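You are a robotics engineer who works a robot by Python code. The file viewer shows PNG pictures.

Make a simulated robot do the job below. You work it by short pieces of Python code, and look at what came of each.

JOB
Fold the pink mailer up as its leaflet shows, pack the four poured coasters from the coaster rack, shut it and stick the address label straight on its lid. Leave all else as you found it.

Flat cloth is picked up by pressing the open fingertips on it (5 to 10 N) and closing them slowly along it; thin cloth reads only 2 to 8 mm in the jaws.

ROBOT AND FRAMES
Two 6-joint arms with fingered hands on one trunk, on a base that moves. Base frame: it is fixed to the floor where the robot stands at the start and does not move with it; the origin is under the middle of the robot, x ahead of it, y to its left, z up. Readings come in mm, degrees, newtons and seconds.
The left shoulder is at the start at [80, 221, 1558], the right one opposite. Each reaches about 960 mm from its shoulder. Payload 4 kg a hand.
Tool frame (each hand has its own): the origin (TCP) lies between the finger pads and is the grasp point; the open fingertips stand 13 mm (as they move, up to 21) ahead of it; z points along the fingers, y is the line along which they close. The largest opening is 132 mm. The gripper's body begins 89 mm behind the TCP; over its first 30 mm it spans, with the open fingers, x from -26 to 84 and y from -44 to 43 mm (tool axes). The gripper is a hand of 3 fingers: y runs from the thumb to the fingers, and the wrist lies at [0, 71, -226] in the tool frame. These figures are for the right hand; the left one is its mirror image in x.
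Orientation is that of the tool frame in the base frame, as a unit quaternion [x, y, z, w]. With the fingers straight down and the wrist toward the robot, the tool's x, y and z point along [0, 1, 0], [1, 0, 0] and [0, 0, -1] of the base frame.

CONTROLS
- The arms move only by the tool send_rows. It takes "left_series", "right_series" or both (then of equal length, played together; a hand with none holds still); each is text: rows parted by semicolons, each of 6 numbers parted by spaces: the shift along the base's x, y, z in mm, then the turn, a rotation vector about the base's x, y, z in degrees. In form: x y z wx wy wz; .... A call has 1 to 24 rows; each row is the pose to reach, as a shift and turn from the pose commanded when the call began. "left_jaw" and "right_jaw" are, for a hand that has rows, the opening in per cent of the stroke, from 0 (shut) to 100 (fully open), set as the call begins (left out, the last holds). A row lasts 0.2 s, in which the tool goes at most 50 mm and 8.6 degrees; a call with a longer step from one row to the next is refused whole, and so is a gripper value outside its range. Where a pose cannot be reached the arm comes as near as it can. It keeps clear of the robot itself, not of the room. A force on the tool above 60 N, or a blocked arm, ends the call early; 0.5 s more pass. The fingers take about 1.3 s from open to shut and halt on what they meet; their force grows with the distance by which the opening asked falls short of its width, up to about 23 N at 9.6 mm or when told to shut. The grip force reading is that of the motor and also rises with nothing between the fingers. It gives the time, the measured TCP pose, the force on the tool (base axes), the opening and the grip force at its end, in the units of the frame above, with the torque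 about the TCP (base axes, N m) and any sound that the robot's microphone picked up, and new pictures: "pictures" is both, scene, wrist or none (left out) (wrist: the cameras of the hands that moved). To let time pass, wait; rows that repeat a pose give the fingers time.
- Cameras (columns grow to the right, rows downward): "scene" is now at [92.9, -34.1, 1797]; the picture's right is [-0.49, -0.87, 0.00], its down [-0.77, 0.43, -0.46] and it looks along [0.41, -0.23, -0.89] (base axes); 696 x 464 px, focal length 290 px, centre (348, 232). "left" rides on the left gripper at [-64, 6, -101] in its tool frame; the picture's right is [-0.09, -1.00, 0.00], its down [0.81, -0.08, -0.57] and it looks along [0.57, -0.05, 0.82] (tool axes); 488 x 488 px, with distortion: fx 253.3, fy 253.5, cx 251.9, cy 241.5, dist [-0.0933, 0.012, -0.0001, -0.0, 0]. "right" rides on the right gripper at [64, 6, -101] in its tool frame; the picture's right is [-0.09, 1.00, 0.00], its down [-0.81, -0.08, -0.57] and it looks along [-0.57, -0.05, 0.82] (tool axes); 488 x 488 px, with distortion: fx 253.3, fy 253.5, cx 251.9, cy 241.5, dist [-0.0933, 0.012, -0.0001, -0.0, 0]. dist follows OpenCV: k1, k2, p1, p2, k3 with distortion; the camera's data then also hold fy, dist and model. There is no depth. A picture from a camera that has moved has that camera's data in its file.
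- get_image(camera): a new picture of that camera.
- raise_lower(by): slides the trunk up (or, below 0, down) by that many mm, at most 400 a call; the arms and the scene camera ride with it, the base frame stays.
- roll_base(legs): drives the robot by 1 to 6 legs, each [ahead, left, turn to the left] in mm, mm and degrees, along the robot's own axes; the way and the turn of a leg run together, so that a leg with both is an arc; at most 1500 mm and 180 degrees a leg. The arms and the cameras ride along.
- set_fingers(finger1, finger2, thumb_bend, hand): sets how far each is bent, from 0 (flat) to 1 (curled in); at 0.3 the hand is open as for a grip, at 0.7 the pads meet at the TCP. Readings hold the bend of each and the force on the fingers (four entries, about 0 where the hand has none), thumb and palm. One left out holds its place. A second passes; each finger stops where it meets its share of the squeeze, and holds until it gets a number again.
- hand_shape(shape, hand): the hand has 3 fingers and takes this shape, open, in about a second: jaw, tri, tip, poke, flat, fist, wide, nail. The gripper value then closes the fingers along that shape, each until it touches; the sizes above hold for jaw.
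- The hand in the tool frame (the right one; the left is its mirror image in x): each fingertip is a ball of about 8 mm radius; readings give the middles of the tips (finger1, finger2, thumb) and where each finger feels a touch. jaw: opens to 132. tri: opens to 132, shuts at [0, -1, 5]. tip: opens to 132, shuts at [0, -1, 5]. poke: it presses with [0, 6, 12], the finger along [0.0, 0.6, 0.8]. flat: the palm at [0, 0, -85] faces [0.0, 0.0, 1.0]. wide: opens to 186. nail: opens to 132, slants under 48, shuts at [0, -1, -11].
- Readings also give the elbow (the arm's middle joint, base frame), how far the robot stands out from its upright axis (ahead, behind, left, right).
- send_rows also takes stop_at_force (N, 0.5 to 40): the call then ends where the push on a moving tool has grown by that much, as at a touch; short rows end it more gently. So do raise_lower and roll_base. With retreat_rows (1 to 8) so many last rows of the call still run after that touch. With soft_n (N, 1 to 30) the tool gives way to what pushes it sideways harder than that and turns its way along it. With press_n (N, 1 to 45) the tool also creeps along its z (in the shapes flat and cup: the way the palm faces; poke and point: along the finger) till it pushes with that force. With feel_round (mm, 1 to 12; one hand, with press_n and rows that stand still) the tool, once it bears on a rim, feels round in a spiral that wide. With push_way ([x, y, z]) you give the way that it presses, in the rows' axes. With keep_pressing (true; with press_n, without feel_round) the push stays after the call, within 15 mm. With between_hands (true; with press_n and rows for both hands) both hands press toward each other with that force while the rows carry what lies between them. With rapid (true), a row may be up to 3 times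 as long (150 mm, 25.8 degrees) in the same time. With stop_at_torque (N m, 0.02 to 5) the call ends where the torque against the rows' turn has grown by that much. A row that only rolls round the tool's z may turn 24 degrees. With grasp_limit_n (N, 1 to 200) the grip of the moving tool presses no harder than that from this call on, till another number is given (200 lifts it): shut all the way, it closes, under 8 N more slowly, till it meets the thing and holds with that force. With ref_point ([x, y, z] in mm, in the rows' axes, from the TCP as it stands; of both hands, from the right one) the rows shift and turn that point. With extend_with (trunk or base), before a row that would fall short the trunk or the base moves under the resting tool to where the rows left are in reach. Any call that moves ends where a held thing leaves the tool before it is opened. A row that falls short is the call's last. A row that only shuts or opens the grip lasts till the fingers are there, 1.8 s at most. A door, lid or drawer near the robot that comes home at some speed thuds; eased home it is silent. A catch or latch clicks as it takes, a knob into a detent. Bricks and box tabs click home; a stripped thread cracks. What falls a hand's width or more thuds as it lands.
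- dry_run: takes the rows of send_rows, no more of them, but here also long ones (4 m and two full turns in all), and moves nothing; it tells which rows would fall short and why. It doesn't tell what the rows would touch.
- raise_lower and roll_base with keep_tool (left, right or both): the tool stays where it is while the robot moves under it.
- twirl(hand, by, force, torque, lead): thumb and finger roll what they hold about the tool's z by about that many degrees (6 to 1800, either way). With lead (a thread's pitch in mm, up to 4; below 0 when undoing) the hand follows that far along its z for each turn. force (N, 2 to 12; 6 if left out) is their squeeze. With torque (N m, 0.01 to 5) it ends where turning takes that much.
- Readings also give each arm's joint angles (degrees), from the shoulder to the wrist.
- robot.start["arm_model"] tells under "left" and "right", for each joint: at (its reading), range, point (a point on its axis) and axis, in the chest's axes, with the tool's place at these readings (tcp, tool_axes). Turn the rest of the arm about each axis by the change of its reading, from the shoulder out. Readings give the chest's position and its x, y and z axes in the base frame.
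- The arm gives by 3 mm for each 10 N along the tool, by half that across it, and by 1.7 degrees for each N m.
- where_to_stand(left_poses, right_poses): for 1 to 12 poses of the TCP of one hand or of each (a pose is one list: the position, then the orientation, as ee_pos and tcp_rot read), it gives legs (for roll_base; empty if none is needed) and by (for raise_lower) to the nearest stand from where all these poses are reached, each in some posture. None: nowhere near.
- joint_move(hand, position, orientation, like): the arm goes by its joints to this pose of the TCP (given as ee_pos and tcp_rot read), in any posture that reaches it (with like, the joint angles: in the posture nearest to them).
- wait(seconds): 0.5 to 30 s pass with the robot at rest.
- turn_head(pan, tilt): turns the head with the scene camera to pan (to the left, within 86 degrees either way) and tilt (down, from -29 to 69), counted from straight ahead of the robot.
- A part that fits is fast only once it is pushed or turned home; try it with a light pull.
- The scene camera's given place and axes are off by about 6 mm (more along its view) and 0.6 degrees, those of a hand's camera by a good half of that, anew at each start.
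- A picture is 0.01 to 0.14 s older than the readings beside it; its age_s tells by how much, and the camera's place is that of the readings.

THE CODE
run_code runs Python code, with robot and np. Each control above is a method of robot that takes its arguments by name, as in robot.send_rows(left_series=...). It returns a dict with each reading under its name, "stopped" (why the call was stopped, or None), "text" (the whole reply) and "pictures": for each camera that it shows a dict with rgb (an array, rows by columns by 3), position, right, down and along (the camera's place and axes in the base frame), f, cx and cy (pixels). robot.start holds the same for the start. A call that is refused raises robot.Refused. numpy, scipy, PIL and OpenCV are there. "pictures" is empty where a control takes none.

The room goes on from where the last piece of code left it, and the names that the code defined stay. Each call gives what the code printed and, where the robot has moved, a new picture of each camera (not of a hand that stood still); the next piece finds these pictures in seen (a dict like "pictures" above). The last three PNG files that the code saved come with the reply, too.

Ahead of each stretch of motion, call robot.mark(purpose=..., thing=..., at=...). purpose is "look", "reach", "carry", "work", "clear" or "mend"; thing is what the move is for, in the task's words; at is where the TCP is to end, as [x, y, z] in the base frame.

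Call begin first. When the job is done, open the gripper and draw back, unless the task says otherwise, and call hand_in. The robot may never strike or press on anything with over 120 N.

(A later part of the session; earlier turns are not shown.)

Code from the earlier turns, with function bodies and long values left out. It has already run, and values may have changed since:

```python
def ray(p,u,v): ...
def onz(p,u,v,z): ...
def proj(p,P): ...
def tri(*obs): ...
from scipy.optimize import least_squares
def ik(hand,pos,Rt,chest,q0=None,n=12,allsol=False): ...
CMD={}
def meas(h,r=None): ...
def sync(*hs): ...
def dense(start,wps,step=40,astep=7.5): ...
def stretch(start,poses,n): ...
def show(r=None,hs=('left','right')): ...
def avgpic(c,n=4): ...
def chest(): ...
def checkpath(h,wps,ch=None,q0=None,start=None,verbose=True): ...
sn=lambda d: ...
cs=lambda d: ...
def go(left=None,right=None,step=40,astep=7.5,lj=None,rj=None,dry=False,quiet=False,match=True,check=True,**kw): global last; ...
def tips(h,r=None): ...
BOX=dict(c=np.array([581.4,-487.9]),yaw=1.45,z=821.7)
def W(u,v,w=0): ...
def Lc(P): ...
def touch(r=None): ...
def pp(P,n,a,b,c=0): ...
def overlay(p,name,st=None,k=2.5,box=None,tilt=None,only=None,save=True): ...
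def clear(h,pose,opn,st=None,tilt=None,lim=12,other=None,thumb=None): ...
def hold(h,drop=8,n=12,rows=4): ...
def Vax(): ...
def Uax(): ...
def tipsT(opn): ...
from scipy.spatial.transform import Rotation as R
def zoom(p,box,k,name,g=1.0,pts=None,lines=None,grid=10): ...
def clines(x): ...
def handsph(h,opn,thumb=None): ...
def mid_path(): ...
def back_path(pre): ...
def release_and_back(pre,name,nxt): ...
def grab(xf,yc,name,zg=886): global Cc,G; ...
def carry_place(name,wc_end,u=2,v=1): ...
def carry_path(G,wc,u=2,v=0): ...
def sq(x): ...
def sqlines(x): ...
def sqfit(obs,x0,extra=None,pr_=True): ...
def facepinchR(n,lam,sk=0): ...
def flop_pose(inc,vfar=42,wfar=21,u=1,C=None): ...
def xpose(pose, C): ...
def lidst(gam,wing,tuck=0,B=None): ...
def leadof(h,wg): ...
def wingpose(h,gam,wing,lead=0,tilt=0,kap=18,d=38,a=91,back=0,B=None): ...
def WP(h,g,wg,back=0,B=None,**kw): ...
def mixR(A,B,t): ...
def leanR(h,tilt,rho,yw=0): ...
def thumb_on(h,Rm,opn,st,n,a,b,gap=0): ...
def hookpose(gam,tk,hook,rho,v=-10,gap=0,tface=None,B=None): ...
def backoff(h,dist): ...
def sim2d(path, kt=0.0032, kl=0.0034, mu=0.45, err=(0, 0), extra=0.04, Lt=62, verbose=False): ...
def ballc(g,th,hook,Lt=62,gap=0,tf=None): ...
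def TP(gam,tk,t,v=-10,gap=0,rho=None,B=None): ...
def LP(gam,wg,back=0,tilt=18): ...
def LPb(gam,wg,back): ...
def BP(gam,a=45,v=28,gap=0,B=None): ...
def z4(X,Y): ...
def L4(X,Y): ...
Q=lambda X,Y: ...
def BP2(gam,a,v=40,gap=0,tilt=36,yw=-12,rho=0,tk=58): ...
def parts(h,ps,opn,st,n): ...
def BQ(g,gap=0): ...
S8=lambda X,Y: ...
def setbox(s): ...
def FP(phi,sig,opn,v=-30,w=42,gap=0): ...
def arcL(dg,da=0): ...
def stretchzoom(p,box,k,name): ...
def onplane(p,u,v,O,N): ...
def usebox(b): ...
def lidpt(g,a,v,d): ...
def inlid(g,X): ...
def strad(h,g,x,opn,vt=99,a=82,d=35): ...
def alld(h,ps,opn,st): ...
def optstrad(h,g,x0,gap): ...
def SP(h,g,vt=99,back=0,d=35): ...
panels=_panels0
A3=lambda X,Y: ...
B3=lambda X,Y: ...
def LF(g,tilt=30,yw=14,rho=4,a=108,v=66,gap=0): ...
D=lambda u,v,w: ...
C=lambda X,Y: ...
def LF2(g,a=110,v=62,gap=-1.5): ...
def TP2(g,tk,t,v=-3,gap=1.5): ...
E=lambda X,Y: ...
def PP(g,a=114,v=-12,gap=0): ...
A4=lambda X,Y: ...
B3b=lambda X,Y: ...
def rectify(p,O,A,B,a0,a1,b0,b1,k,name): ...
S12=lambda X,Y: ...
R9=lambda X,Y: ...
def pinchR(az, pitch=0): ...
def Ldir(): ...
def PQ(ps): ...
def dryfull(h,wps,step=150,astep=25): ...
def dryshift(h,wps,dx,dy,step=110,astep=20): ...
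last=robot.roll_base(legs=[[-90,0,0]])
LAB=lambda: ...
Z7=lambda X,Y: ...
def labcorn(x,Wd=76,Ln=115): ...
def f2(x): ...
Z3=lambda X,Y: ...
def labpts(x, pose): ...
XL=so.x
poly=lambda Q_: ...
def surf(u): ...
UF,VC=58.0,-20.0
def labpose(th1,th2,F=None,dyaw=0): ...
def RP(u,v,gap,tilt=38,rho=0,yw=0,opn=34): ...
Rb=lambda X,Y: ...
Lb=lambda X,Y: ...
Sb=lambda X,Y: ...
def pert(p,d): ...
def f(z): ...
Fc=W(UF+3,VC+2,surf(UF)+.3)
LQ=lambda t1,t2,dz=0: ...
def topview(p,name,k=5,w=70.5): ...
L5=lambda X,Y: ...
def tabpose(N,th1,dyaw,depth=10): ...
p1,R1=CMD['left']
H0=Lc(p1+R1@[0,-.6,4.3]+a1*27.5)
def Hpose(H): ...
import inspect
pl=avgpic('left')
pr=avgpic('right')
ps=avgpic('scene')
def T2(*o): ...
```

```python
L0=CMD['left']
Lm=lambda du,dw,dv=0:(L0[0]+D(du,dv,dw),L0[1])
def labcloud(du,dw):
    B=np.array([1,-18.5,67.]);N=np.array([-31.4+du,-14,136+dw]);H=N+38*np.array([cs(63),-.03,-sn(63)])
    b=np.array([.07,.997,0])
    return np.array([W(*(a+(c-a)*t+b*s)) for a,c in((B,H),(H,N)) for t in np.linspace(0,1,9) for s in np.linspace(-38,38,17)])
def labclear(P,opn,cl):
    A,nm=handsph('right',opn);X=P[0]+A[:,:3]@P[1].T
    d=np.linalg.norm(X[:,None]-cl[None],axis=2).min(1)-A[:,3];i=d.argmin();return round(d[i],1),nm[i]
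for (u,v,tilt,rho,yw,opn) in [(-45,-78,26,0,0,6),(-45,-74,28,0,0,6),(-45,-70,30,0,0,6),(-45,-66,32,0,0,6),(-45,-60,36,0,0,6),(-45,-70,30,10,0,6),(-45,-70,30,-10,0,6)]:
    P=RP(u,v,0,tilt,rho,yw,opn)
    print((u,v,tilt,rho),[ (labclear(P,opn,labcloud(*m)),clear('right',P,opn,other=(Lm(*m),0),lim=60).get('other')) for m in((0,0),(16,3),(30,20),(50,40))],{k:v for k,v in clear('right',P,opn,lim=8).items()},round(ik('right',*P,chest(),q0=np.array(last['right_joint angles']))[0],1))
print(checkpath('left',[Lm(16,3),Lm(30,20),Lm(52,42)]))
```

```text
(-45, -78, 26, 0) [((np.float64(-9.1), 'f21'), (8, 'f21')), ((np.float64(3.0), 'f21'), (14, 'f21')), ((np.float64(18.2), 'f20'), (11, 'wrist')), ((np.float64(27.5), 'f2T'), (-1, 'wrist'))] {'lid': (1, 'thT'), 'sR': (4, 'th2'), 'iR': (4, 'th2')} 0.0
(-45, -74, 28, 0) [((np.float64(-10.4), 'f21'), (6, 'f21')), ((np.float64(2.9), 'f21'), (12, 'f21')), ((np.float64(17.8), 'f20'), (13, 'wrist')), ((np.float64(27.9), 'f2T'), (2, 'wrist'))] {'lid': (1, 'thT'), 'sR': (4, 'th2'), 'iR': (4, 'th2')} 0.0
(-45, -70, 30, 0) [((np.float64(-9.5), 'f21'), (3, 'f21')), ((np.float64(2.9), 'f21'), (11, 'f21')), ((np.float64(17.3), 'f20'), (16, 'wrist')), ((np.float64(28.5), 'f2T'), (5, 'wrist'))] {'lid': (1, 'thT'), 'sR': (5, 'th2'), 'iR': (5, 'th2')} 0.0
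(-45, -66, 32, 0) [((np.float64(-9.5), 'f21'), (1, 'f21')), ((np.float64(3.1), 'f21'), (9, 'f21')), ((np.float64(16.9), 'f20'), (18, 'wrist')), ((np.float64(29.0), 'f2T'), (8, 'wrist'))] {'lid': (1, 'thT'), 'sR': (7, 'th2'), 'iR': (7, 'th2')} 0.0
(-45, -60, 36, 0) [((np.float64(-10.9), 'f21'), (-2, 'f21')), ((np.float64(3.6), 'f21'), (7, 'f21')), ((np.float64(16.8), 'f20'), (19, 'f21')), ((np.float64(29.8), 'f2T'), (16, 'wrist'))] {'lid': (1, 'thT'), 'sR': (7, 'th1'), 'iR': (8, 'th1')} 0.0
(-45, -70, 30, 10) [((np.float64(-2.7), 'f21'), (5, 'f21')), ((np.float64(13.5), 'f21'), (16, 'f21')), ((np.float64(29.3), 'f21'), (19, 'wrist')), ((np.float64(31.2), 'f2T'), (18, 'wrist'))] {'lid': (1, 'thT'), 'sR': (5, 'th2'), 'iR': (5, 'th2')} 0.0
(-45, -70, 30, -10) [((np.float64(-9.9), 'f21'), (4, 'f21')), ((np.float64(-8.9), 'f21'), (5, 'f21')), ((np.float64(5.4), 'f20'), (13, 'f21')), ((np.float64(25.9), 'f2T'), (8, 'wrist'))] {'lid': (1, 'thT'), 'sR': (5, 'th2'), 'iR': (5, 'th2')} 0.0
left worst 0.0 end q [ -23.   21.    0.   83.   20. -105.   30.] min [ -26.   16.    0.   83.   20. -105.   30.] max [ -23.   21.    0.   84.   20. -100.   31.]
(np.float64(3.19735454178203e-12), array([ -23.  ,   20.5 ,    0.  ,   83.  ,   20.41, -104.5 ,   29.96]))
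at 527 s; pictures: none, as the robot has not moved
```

```python
RH=lambda v,g,u=-45:RP(u,v,g,33,10,0,6)
rw=[RP(-10,-125,28,35,5,0,6),RH(-95,18,-42),RH(-72,10),RH(-64,5)]
lw=[Lm(7.5,2.0),Lm(15,2.8)]
Pr=dense(CMD['right'],rw,14,4);Pl=stretch(CMD['left'],dense(CMD['left'],lw,3,4),len(Pr)-2);Pl+= [Pl[-1]]*2
for a,b in zip(Pr,Pl):
    d=Lc(b[0])-Lc(L0[0]);print(labclear(a,8,labcloud(d[0],d[2])),clear('right',a,8,other=(b,0),lim=10))
print(dryfull('right',rw))
```

```text
(np.float64(49.5), 'f1T') {}
(np.float64(44.9), 'f1T') {}
(np.float64(43.1), 'f12') {}
(np.float64(42.3), 'f12') {}
(np.float64(35.1), 'f12') {}
(np.float64(26.7), 'f22') {}
(np.float64(19.4), 'f22') {}
(np.float64(16.9), 'f22') {}
(np.float64(13.2), 'f21') {}
(np.float64(11.7), 'f21') {}
(np.float64(12.8), 'f21') {'lid': (6, 'thT')}
(4, 'every row is in reach')
at 527 s; pictures: scene
```

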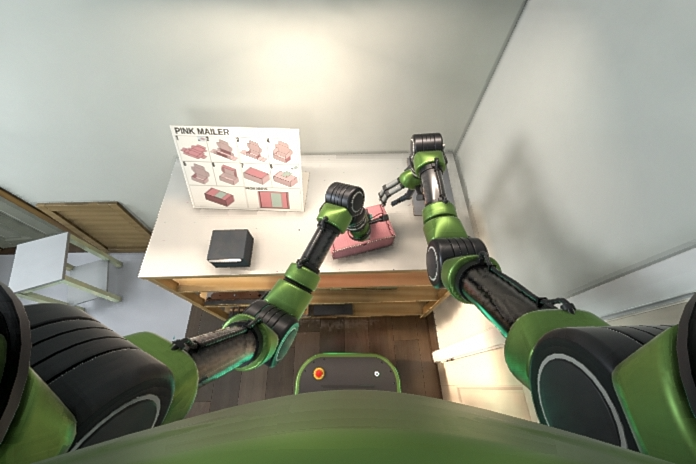

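```python
robot.mark(purpose='mend',thing='address label (hold the lid down to peel it off)',at=RH(-64,0)[0].round().tolist())
go([(p,Rm,50) for p,Rm in Pl],[(p,Rm,50) for p,Rm in Pr],rj=3.5,astep=8)
touch();print([np.round(Lc(t),1) for t in tips('right')])
```

```text
left pos [ 609.8 -525.6  952.8] z [0.51, -0.22, -0.83] y [0.86, 0.2, 0.48] F [-0.1, -2.1, 1.8] open 0.1 grip 11.9 ff [6.0, 6.4, 0.0, 0.1, 11.5, 0.0] q [-26.0, 15.0, 0.0, 84.0, 20.0, -100.0, 31.0]
right pos [ 590.4 -574.   913.7] z [-0.01, 0.56, -0.83] y [-0.32, 0.78, 0.54] F [-0.2, 0.0, 0.1] open 6.5 grip 0.0 ff [0.1, 0.0, 0.1, 0.0, 0.0, 0.0] q [-6.0, 11.0, 0.0, 85.0, -5.0, -85.0, -99.0]
t 529.4 stopped None ["left joints allow a turn about the tool's z of: [200.0, -130.0]", "right joints allow a turn about the tool's z of: [60.0, -60.0]", 'stops so far: 2, the hardest at 67 N']
['left_touch: [[-10.7, -0.3, 6.1], [12.4, 1.7, 5.5], [-0.5, -0.2, 4.5]]']
[array([-58.5, -44.3,  90.1]), array([-34. , -44.4,  95.7]), array([-44.1, -63.4,  81.5])]
at 529 s; pictures: scene, right, left
```

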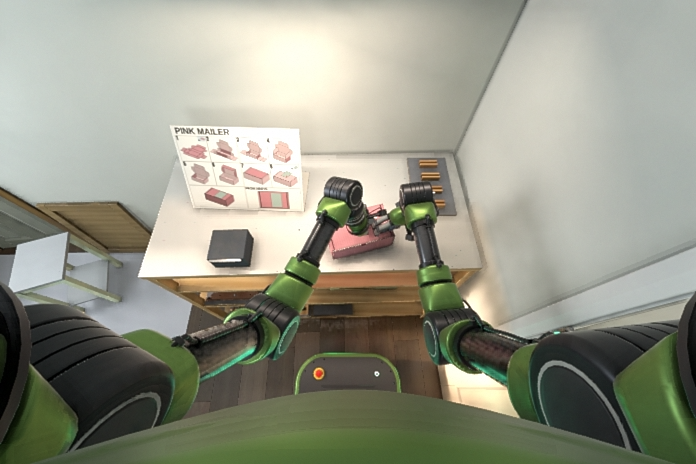

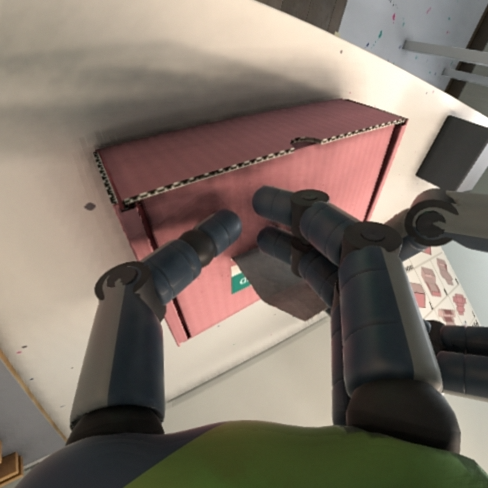

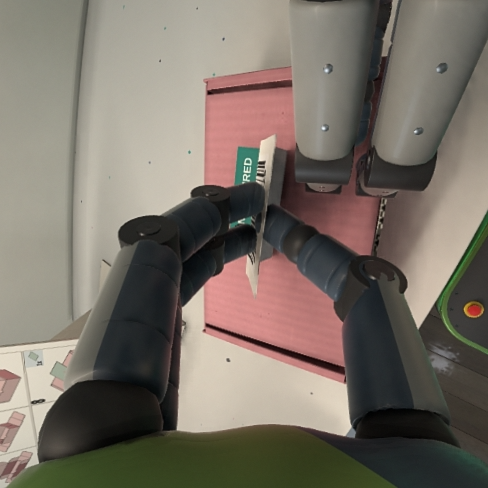

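```python
hold('right',drop=9,n=15,rows=5)
touch();print([np.round(Lc(t),1) for t in tips('right')]);show(hs=['left'])
```

```text
right pos [ 593.4 -577.2  901.5] z [-0.0, 0.56, -0.83] y [-0.32, 0.78, 0.53] F [-1.3, -3.3, 19.2] open 5.3 grip 0.1 ff [0.0, 0.1, 0.1, 0.1, 19.5, 0.0] q [-6.0, 11.0, 0.0, 82.0, -5.0, -82.0, -99.0]
t 531.1 stopped None ["right joints allow a turn about the tool's z of: [70.0, -60.0]", 'stops so far: 2, the hardest at 67 N']
['left_touch: [[-11.0, -0.1, 5.2], [12.0, 1.1, 5.3], [-0.3, 0.0, 3.5]]', 'right_touch: [-, -, [5.0, -5.8, 12.4]]']
[array([-56.5, -48.2,  77.8]), array([-32. , -48.3,  83.5]), array([-43.5, -64.1,  74.4])]
left pos [ 609.8 -525.   951.7] z [0.51, -0.22, -0.83] y [0.86, 0.2, 0.48] F [0.4, -1.6, 0.9] open 0.1 grip 12.2 ff [6.4, 6.3, 0.0, 0.0, 11.7, 0.0] q [-26.0, 16.0, 0.0, 84.0, 20.0, -100.0, 31.0]
t 531.1 stopped None ["right joints allow a turn about the tool's z of: [70.0, -60.0]", 'stops so far: 2, the hardest at 67 N']
at 531 s; pictures: scene, right
```

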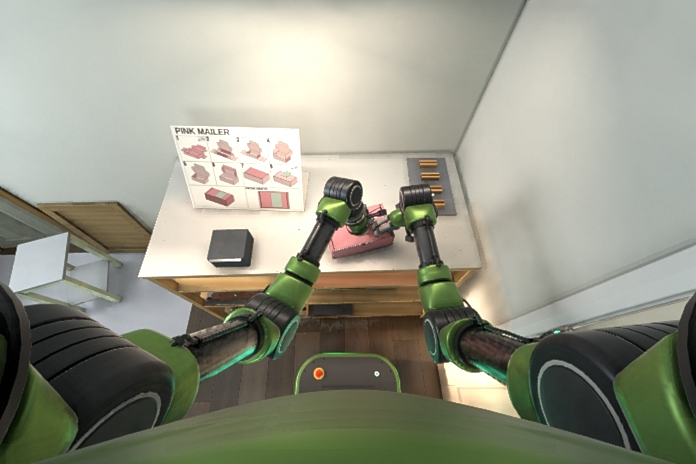

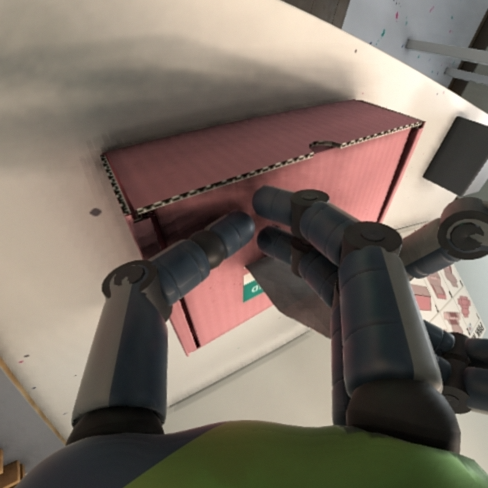

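```python
robot.mark(purpose='mend',thing='address label (peel it off the lid)',at=Lm(24,16)[0].round().tolist())
go([Lm(24,16)],None,step=1.5,stop_at_force=8,grasp_limit_n=20,check=False)
touch();print(Lc(last['left_ee_pos'] if 'left_ee_pos' in last else meas('left')[0])-Lc(L0[0]));show(hs=['right'])
pl=avgpic('left');pr=avgpic('right')
zoom(pl,(180,50,400,400),3,'l.png',grid=20);zoom(pr,(120,100,440,380),3,'r.png',grid=20)
```

```text
left pos [ 621.1 -521.   965.2] z [0.51, -0.22, -0.83] y [0.86, 0.2, 0.47] F [0.5, 0.1, 0.3] open 0.1 grip 20.3 ff [10.5, 9.9, 0.1, 0.1, 20.7, 0.0] q [-25.0, 17.0, 0.0, 84.0, 20.0, -102.0, 31.0]
t 534.8 stopped None ["left joints allow a turn about the tool's z of: [200.0, -130.0]", 'stops so far: 2, the hardest at 67 N']
['left_touch: [[-12.5, 1.3, 5.1], [10.3, 0.3, 2.5], [-0.1, -0.1, 3.5]]', 'right_touch: [-, -, [4.9, -15.2, 15.0]]']
[27.53 -0.42 16.6 ]
right pos [ 590.6 -572.8  908.4] z [-0.01, 0.57, -0.82] y [-0.32, 0.78, 0.54] F [-4.3, 5.5, 12.8] open 6.6 grip 0.0 ff [0.1, 0.0, 0.0, 0.1, 13.6, 0.0] q [-6.0, 11.0, 0.0, 84.0, -5.0, -84.0, -99.0]
t 534.8 stopped None ["left joints allow a turn about the tool's z of: [200.0, -130.0]", 'stops so far: 2, the hardest at 67 N']
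at 535 s; pictures: scene, right, left, l.png, r.png
```

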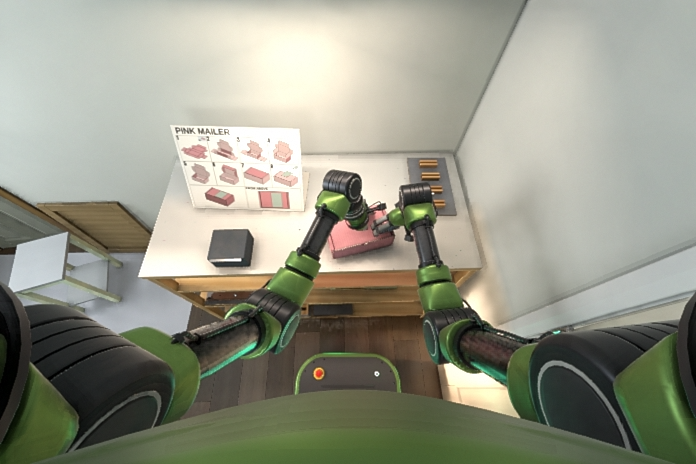

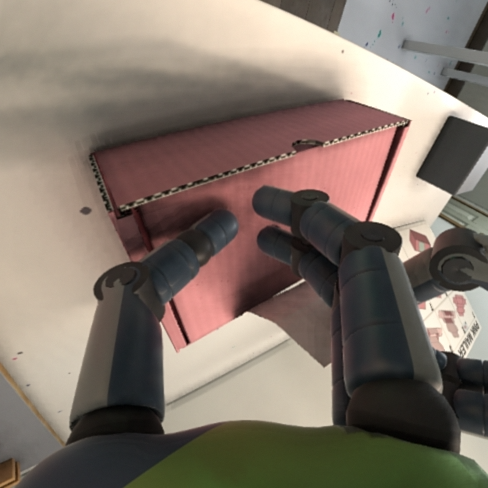

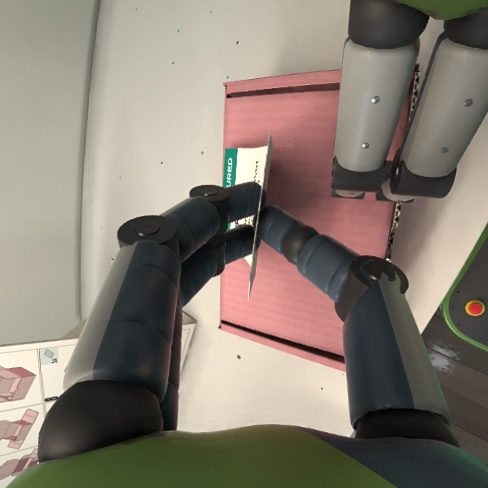

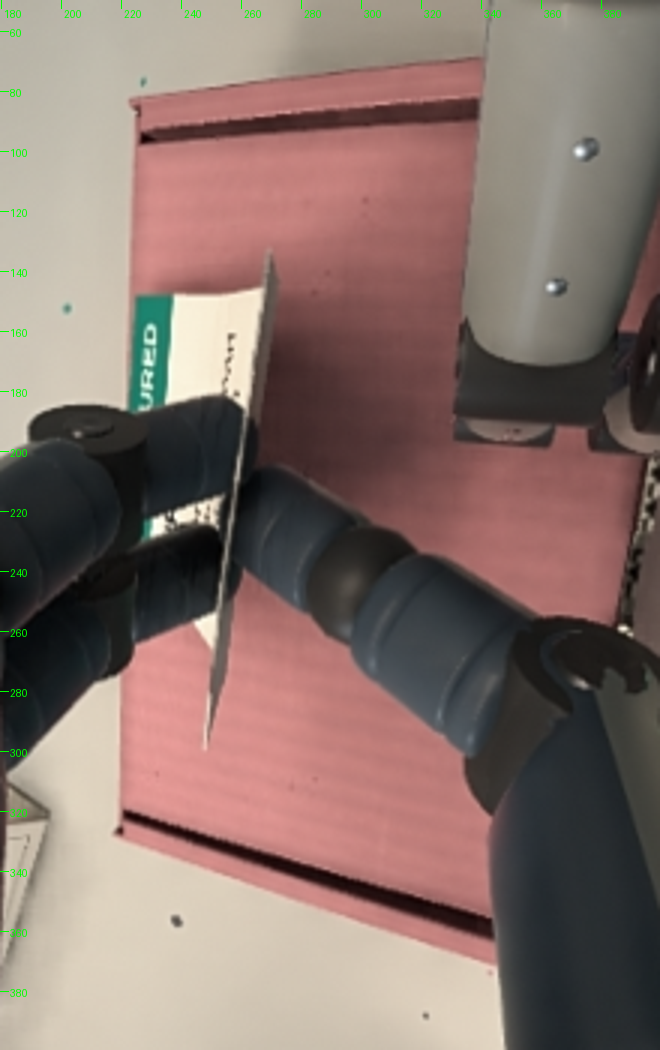

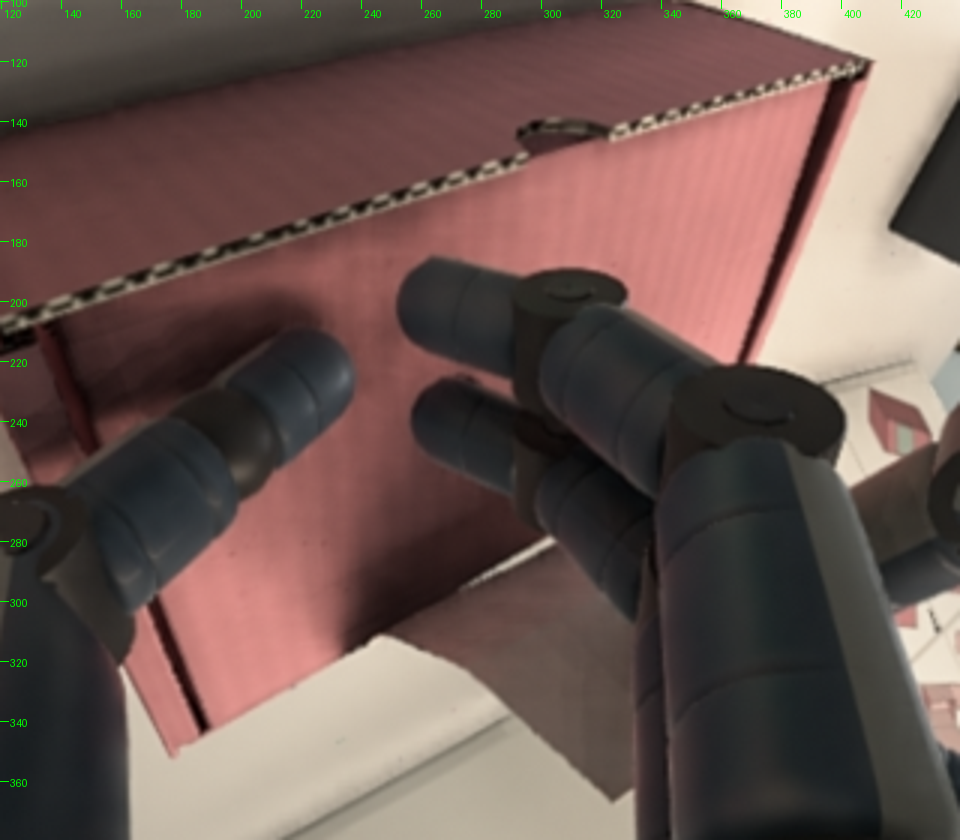

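```python
print(CMD['left'][0],meas('left')[0],CMD['right'][0],meas('right')[0])
zoom(pr,(225,265,375,385),7,'r.png',grid=10,g=.7);zoom(pl,(205,120,300,310),5,'l.png',grid=10,g=.8)
def T1(*o): 
    X,r=tri(*o); return np.round(Lc(X),1),r
print('FR',T1((pl,224.5,147.5),(pr,247.5,311)))
print('NR',T1((pl,269,132),(pr,323,366)))
print('HR',T1((pl,267,145),(pr,275,322)))
```

```text
[ 617.59 -521.55  964.6 ] [ 621.1 -521.   965.2] [ 593.4 -577.2  901.5] [ 590.6 -572.8  908.4]
FR (array([ 56., -52.,  76.]), [5.0, 5.0])
NR (array([ -7.5, -53.7, 148.1]), [0.9, 0.9])
HR (array([  8.5, -52.8, 111.8]), [0.2, 0.2])
at 535 s; pictures: r.png, l.png
```

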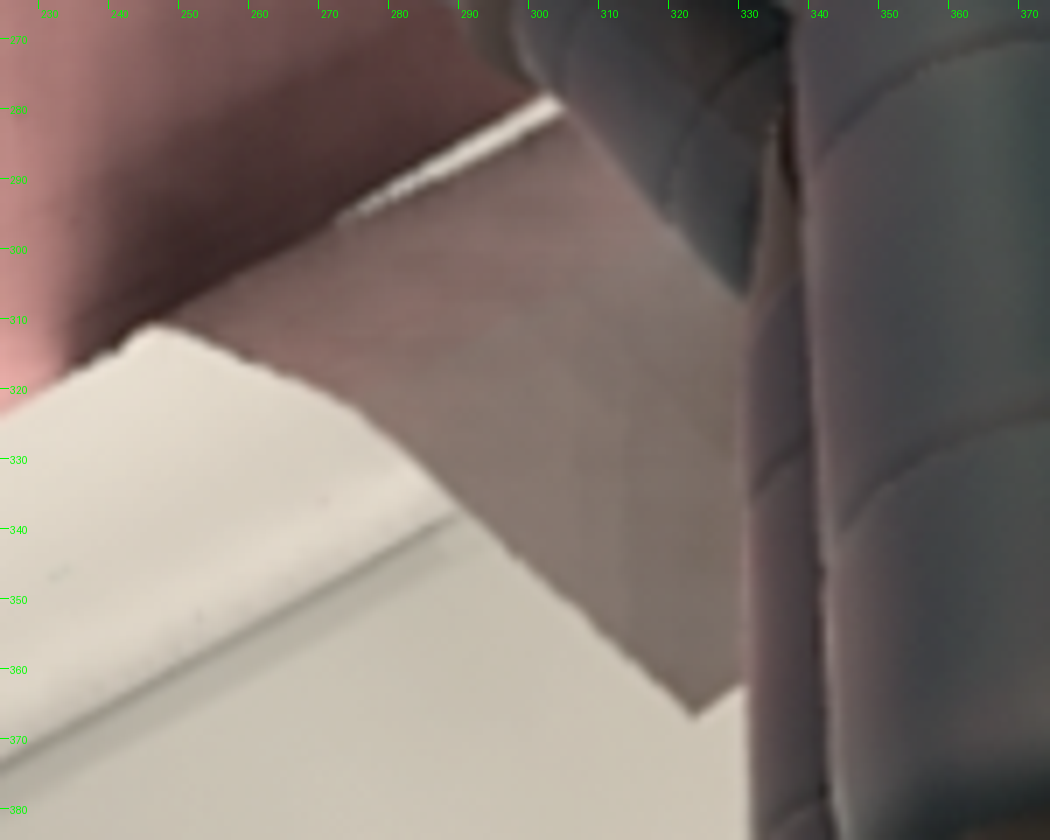

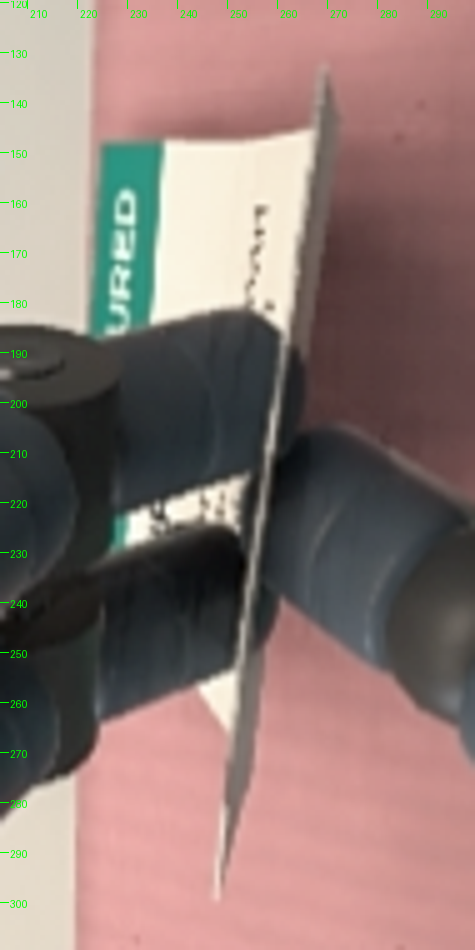

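```python
def onv(p,u,v,vv):
    o,d=ray(p,u,v);o_=Lc(o);d_=Lc(o+d)-o_;return o_+d_*(vv-o_[1])/d_[1]
print('cams',Lc(pl['position']),Lc(pr['position']))
for uv in [(323.5,366.5),(300,346),(275,322),(260,316),(247,311),(240,315),(232,319)]:
    print(uv,[onv(pr,*uv,vv).round(1).tolist() for vv in(-53,-56)])
def onw(p,u,v,ww):
    return Lc(onz(p,u,v,W(0,0,ww)[2]))
for uv in [(269,132),(267,145),(253,147.5),(237.5,147.5),(224.5,148)]:
    print(uv,[onw(pl,*uv,ww).round(1).tolist() for ww in(68,75,85,112,148)])
print([np.round(Lc(t),1) for t in tips('right')],[np.round(Lc(t),1) for t in tips('left')])
overlay(pl,'l.png',k=2,only=['lid','oL','oR','sL','sR','F'])
overlay(pr,'r.png',k=2,only=['lid','oL','oR','sL','sR','F'])
```

```text
cams [-51.31 -34.23 249.13] [-126.06 -105.22  165.07]
(323.5, 366.5) [[-3.6, -53.0, 148.2], [-10.7, -56.0, 149.2]]
(300, 346) [[2.5, -53.0, 132.6], [-4.8, -56.0, 134.5]]
(275, 322) [[8.7, -53.0, 111.8], [0.9, -56.0, 114.9]]
(260, 316) [[22.9, -53.0, 97.2], [14.4, -56.0, 101.1]]
(247, 311) [[38.9, -53.0, 81.3], [29.4, -56.0, 86.1]]
(240, 315) [[60.5, -53.0, 70.3], [49.8, -56.0, 75.7]]
(232, 319) [[91.1, -53.0, 54.1], [78.7, -56.0, 60.5]]
(269, 132) [[26.3, -67.6, 68.0], [23.3, -66.4, 75.0], [19.0, -64.5, 85.0], [7.4, -59.5, 112.0], [-8.0, -52.9, 148.0]]
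(267, 145) [[27.4, -58.4, 68.0], [24.4, -57.5, 75.0], [20.0, -56.2, 85.0], [8.3, -52.6, 112.0], [-7.4, -47.7, 148.0]]
(253, 147.5) [[38.9, -56.8, 68.0], [35.4, -55.9, 75.0], [30.5, -54.7, 85.0], [17.0, -51.3, 112.0], [-0.9, -46.8, 148.0]]
(237.5, 147.5) [[52.5, -57.0, 68.0], [48.5, -56.2, 75.0], [42.8, -54.9, 85.0], [27.3, -51.5, 112.0], [6.7, -47.0, 148.0]]
(224.5, 148) [[64.6, -56.9, 68.0], [60.1, -56.0, 75.0], [53.7, -54.8, 85.0], [36.4, -51.4, 112.0], [13.4, -46.9, 148.0]]
[array([-58. , -43.2,  84.8]), array([-33.5, -43.3,  90.4]), array([-43.9, -64.4,  74. ])] [array([  2.4, -27.1, 144.7]), array([  7.5,  -3.9, 138.5]), array([ -5.9, -14.6, 137.3])]
at 535 s; pictures: l.png, r.png
```

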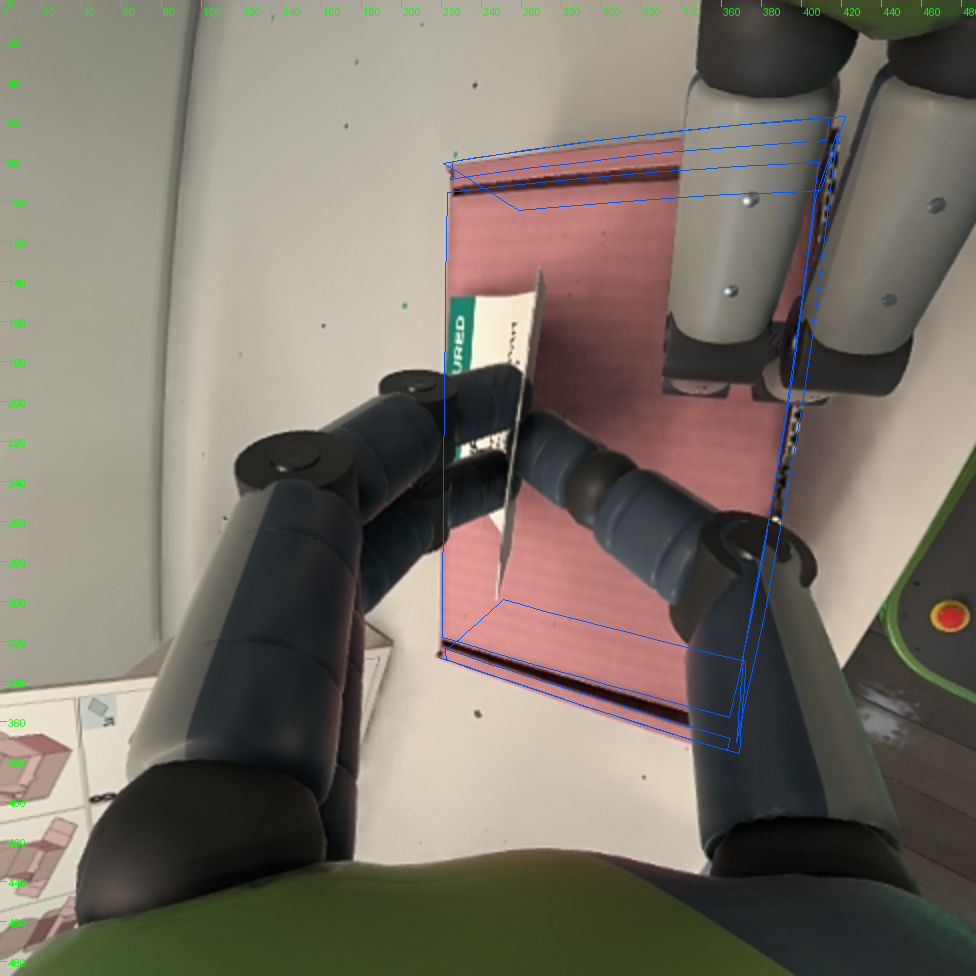

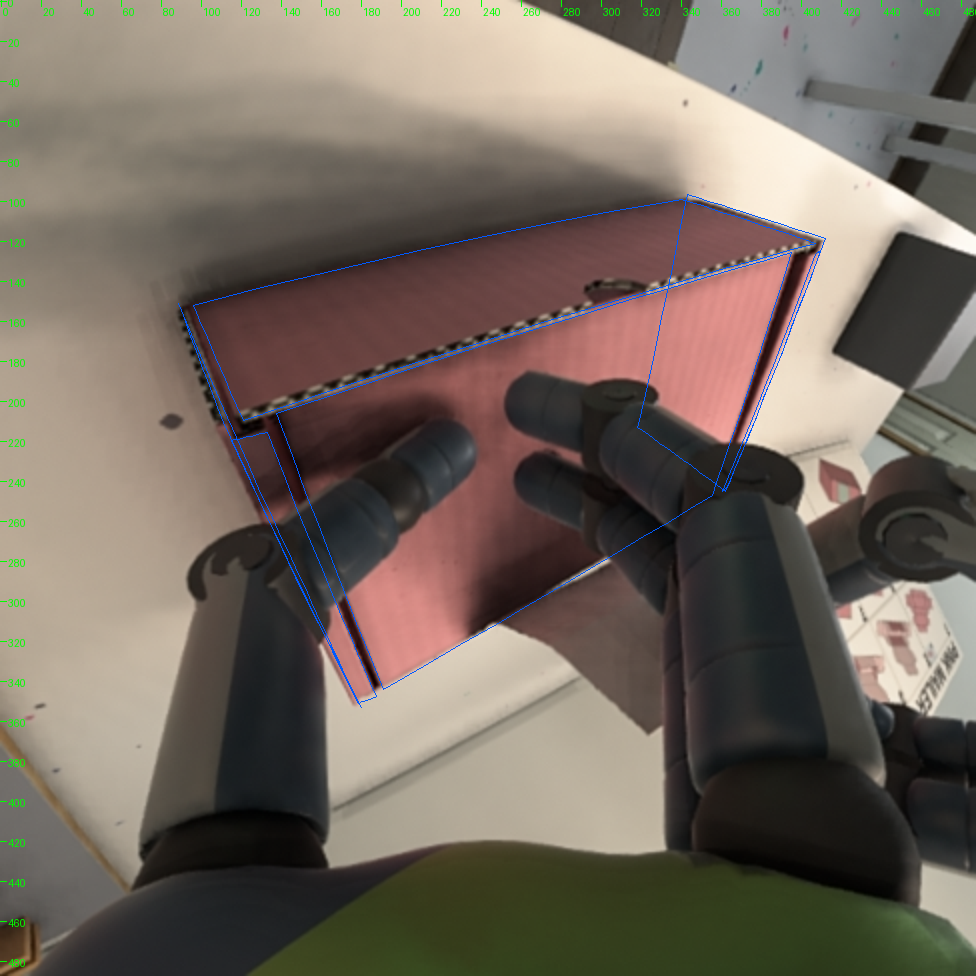

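```python
sync('left')
def chain(x):
    # x: N(u,v,w), yaw, roll, th1, th2, th3  (box frame)
    Rm=R.from_euler('ZX',[x[3],x[4]],degrees=True).as_matrix();b=Rm[:,1];P=[np.array(x[:3],float)]
    for t in x[5:8]: P.append(P[-1]+115/3*(Rm@np.array([cs(t),0,-sn(t)])))
    return P,b
def segd(p,A,B,uv):
    X=np.array([W(*(A+(B-A)*t)) for t in np.linspace(0,1,9)]);q=proj(p,X);best=None
    for a,b in zip(q[:-1],q[1:]):
        d=b-a;t=np.clip((uv-a)@d/(d@d),0,1);e=uv-(a+t*d);n=np.linalg.norm(e)*np.sign(d[0]*e[1]-d[1]*e[0])
        if best is None or abs(n)<abs(best):best=n
    return best
def res(x):
    P,b=chain(x);Rr=[q-38*b for q in P];Lf=[q+38*b for q in P];r=[]
    pl_=pert(pl,np.r_[x[8:11],0,0,0]);pr_=pert(pr,np.r_[x[11:14],0,0,0])
    pt=lambda p,X,uv:list(proj(p,W(*X))[0]-np.array(uv))
    r+=pt(pl_,Rr[0],(268.8,132))+pt(pl_,Lf[0],(247.7,299.5))+pt(pl_,Rr[3],(224.3,147.7))+pt(pr_,Rr[0],(323.3,366.5))
    r+=[segd(pl_,Rr[3],Lf[3],np.array([222.3,186])),segd(pl_,Lf[1],Lf[2],np.array([247,261.5]))*.5,segd(pl_,Rr[2],Rr[3],np.array([245,147.3]))]
    r+=[segd(pr_,Rr[0],Rr[1],np.array([300,346])),segd(pr_,Rr[1],Rr[2],np.array([260,316]))*.5,segd(pr_,Rr[0],Lf[0],np.array([330.5,362.3]))]
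    hb=P[3]+(P[2]-P[3])*19.5/38.3
    r+=[segd(pl_,hb-38*b,hb+38*b,np.array(q))*.7 for q in((237.3,148),(235,181),(229.5,229))]
    r+=[(P[3][2]-68)*.5]+list(x[8:14]/2)
    return np.array(r)
so=least_squares(res,np.r_[-4,-16,148,-3.5,0,65,50,25,np.zeros(6)]);XC=so.x;print(XC.round(1),so.fun.round(1));P,b=chain(XC);print(np.round(P,1),b.round(3))
print(np.sqrt(np.diag(np.linalg.inv(so.jac.T@so.jac))).round(1))
ol=lambda P,b:[[W(*(q-38*b)) for q in P]+[W(*(q+38*b)) for q in P[::-1]]+[W(*(P[0]-38*b))]]
zoom(pl,(205,120,300,310),5,'l.png',lines=ol(P,b));zoom(pr,(225,265,375,385),6,'r.png',lines=ol(P,b))
```

```text
[ -4.8 -15.9 149.5  -4.6   1.1  70.4  46.4  27.9   0.4  -0.8   0.4  -0.4   0.8  -0.1] [-0.1 -0.2 -0.   0.1  0.7  0.1  0.4  0.3 -0.8 -0.6  0.2 -0.2  0.6  0.6  0.3 -0.4  0.1 -0.2  0.2 -0.4  0.2 -0.2  0.4 -0.1]
[[ -4.8 -15.9 149.5]
 [  8.1 -16.3 113.4]
 [ 34.5 -17.9  85.6]
 [ 68.3 -20.2  67.7]] [0.08 1.   0.02]
[2.  1.5 1.3 0.4 0.4 3.5 4.6 2.7 1.8 1.7 1.3 1.8 1.7 1.3]
at 535 s; pictures: l.png, r.png
```

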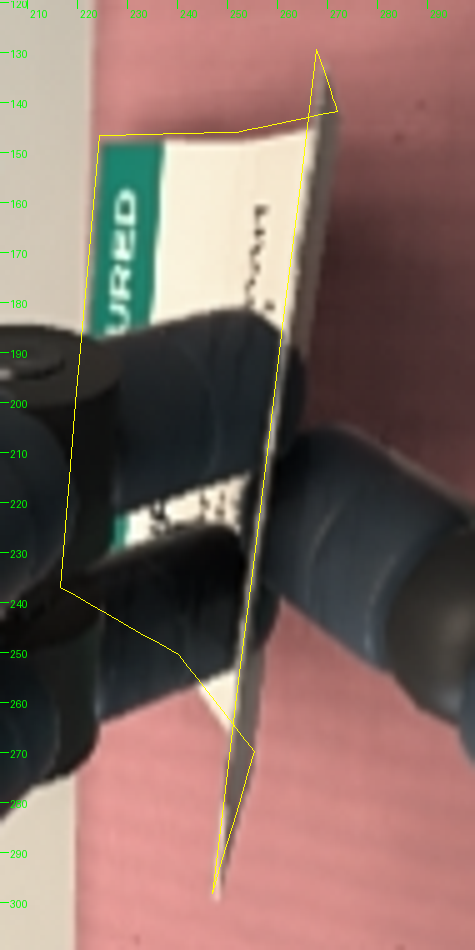

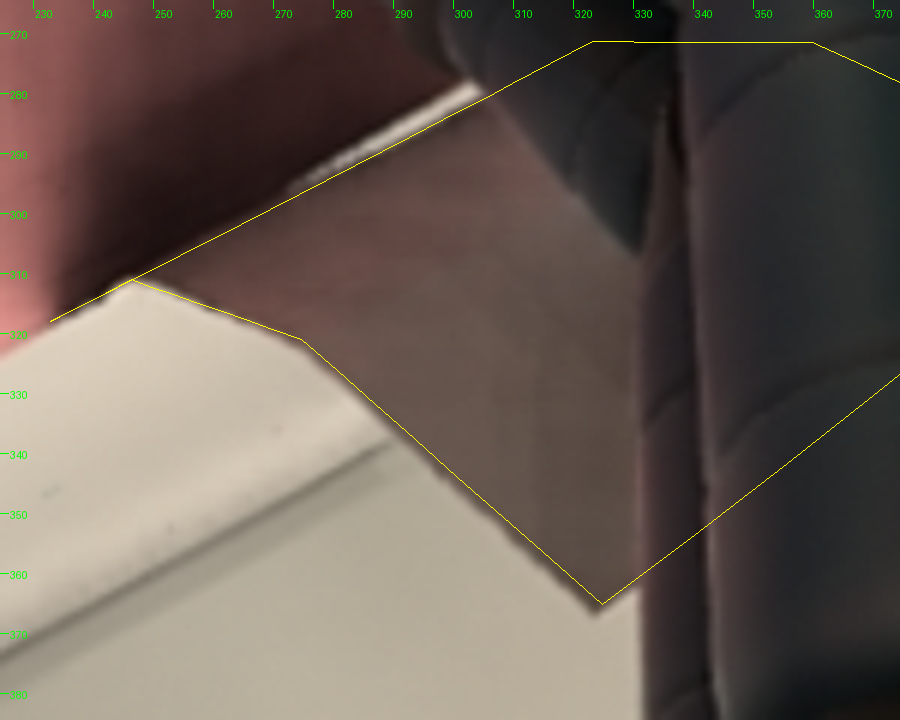

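```python
Lref=meas('left');th1r=68.
def Bframe(yaw,roll,th): 
    return np.stack([Uax(),Vax(),[0,0,1.]],1)@R.from_euler('ZXY',[yaw,roll,th],degrees=True).as_matrix()
Bt=Lref[1].T@Bframe(-4.6,1.1,th1r)       # tab axes in the tool frame
Nt=Lref[1].T@(W(-5.3,-15.9,149.3)-Lref[0]); Ht=Nt+Bt[:,0]*115/3
print(Nt,Ht,Bt.round(3))
def TP(H,th,yaw=-.7,roll=0):
    Rm=Bframe(yaw,roll,th)@Bt.T;return (W(*H)-Rm@Ht,Rm)
print(Lc(Lref[0]+Lref[1]@Ht))
lw=[TP((2,-17,114),62,-3.5,.8),TP((-8,-18.5,102),54,-2,.4),TP((-15,-19.5,87),47,-.7),TP((-18,-20,76),43),TP((-18.5,-20,71),42)]
RV=RP(35,-112,26,36,0,0,34)
rw=[RP(-44,-78,16,33,10,0,6),RP(-30,-112,28,34,6,0,20),RP(5,-122,30,36,2,0,34),RV]
sync('right')
Pr=dense(CMD['right'],rw,14,4);Pl=dense(CMD['left'],lw,6,3)
Pl=[CMD['left']]*2+Pl
print(len(Pr),len(Pl));n=max(len(Pr),len(Pl));Pr+=[Pr[-1]]*(n-len(Pr));Pl+=[Pl[-1]]*(n-len(Pl))
for a,b in zip(Pr,Pl): print(clear('right',a,30,other=(b,0),lim=20).get('other'),clear('left',b,0,lim=10))
print(checkpath('left',lw),checkpath('right',rw))
for u in (40,30,5,0):
    for rho in (0,-8): print(u,rho,clear('right',RP(u,-20,0,36,rho),34,other=(lw[-1],0),lim=12))
```

```text
[-4.56  0.54 -6.02] [ 8.36 -3.59 29.83] [[ 0.34  0.94  0.  ]
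 [-0.11  0.04  0.99]
 [ 0.94 -0.34  0.11]]
[  9.07 -16.37 113.76]
11 17
(20, 'f21') {}
None {}
None {}
None {}
None {}
None {}
None {}
None {}
None {}
None {}
None {}
None {}
None {}
None {}
None {}
None {}
None {'F': (7, 'th2')}
left worst 0.0 end q [-38.   3.   0.  87.  -0. -69.  40.] min [-38.   3.   0.  87.  -0. -96.  32.] max [-27.  14.   0.  90.  16. -69.  40.]
right worst 0.0 end q [  -3.   34.    0.   55.   -4.  -88. -103.] min [  -4.   12.    0.   55.   -5.  -91. -105.] max [  -1.   34.    0.   85.   -3.  -86. -101.]
(np.float64(3.0469255265858257e-12), array([-37.69,   3.22,   0.  ,  86.64,  -0.07, -69.29,  39.77])) (np.float64(1.1453177690656917e-12), array([  -3.02,   33.89,    0.  ,   54.77,   -3.84,  -87.92, -102.7 ]))
40 0 {'lid': (1, 'thT')}
40 -8 {'lid': (1, 'thT')}
30 0 {'lid': (1, 'thT')}
30 -8 {'lid': (1, 'thT')}
5 0 {'lid': (1, 'thT')}
5 -8 {'lid': (1, 'thT')}
0 0 {'lid': (1, 'thT')}
0 -8 {'lid': (1, 'thT')}
at 535 s; pictures: none, as the robot has not moved
```

```python
robot.mark(purpose='carry',thing='address label (lay it straight on the lid)',at=lw[-1][0].round().tolist())
try:
    go([(p,Rm,50) for p,Rm in Pl],[(p,Rm,50) for p,Rm in Pr],rj=18.3,astep=8)
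except RuntimeError as e: print(e)
print(CMD['left'][0]-meas('left')[0],CMD['right'][0]-meas('right')[0])
pl=avgpic('left');pr=avgpic('right')
zoom(pl,(100,30,420,420),3,'l.png',grid=20);zoom(pr,(100,0,440,280),3,'r.png',grid=20)
```

```text
left pos [ 582.7 -536.8  913.9] z [0.83, -0.12, -0.54] y [0.56, 0.19, 0.81] F [0.4, -0.3, 0.5] open 0.1 grip 20.0 ff [10.3, 9.7, 0.0, 0.1, 20.5, 0.1] q [-38.0, 2.0, 0.0, 88.0, -0.0, -70.0, 40.0]
right pos [ 678.9 -589.   940.8] z [-0.16, 0.56, -0.81] y [-0.22, 0.78, 0.59] F [-0.3, 0.5, 0.2] open 33.9 grip 0.1 ff [0.0, 0.1, 0.1, 0.0, 0.1, 0.0] q [-3.0, 33.0, 0.0, 55.0, -4.0, -88.0, -103.0]
t 539.3 stopped None ["left joints allow a turn about the tool's z of: [240.0, -90.0]", "right joints allow a turn about the tool's z of: [40.0, -60.0]", 'stops so far: 2, the hardest at 67 N']
[1.68 1.54 0.53] [-0.13  1.19  4.8 ]
at 539 s; pictures: scene, right, left, l.png, r.png
```

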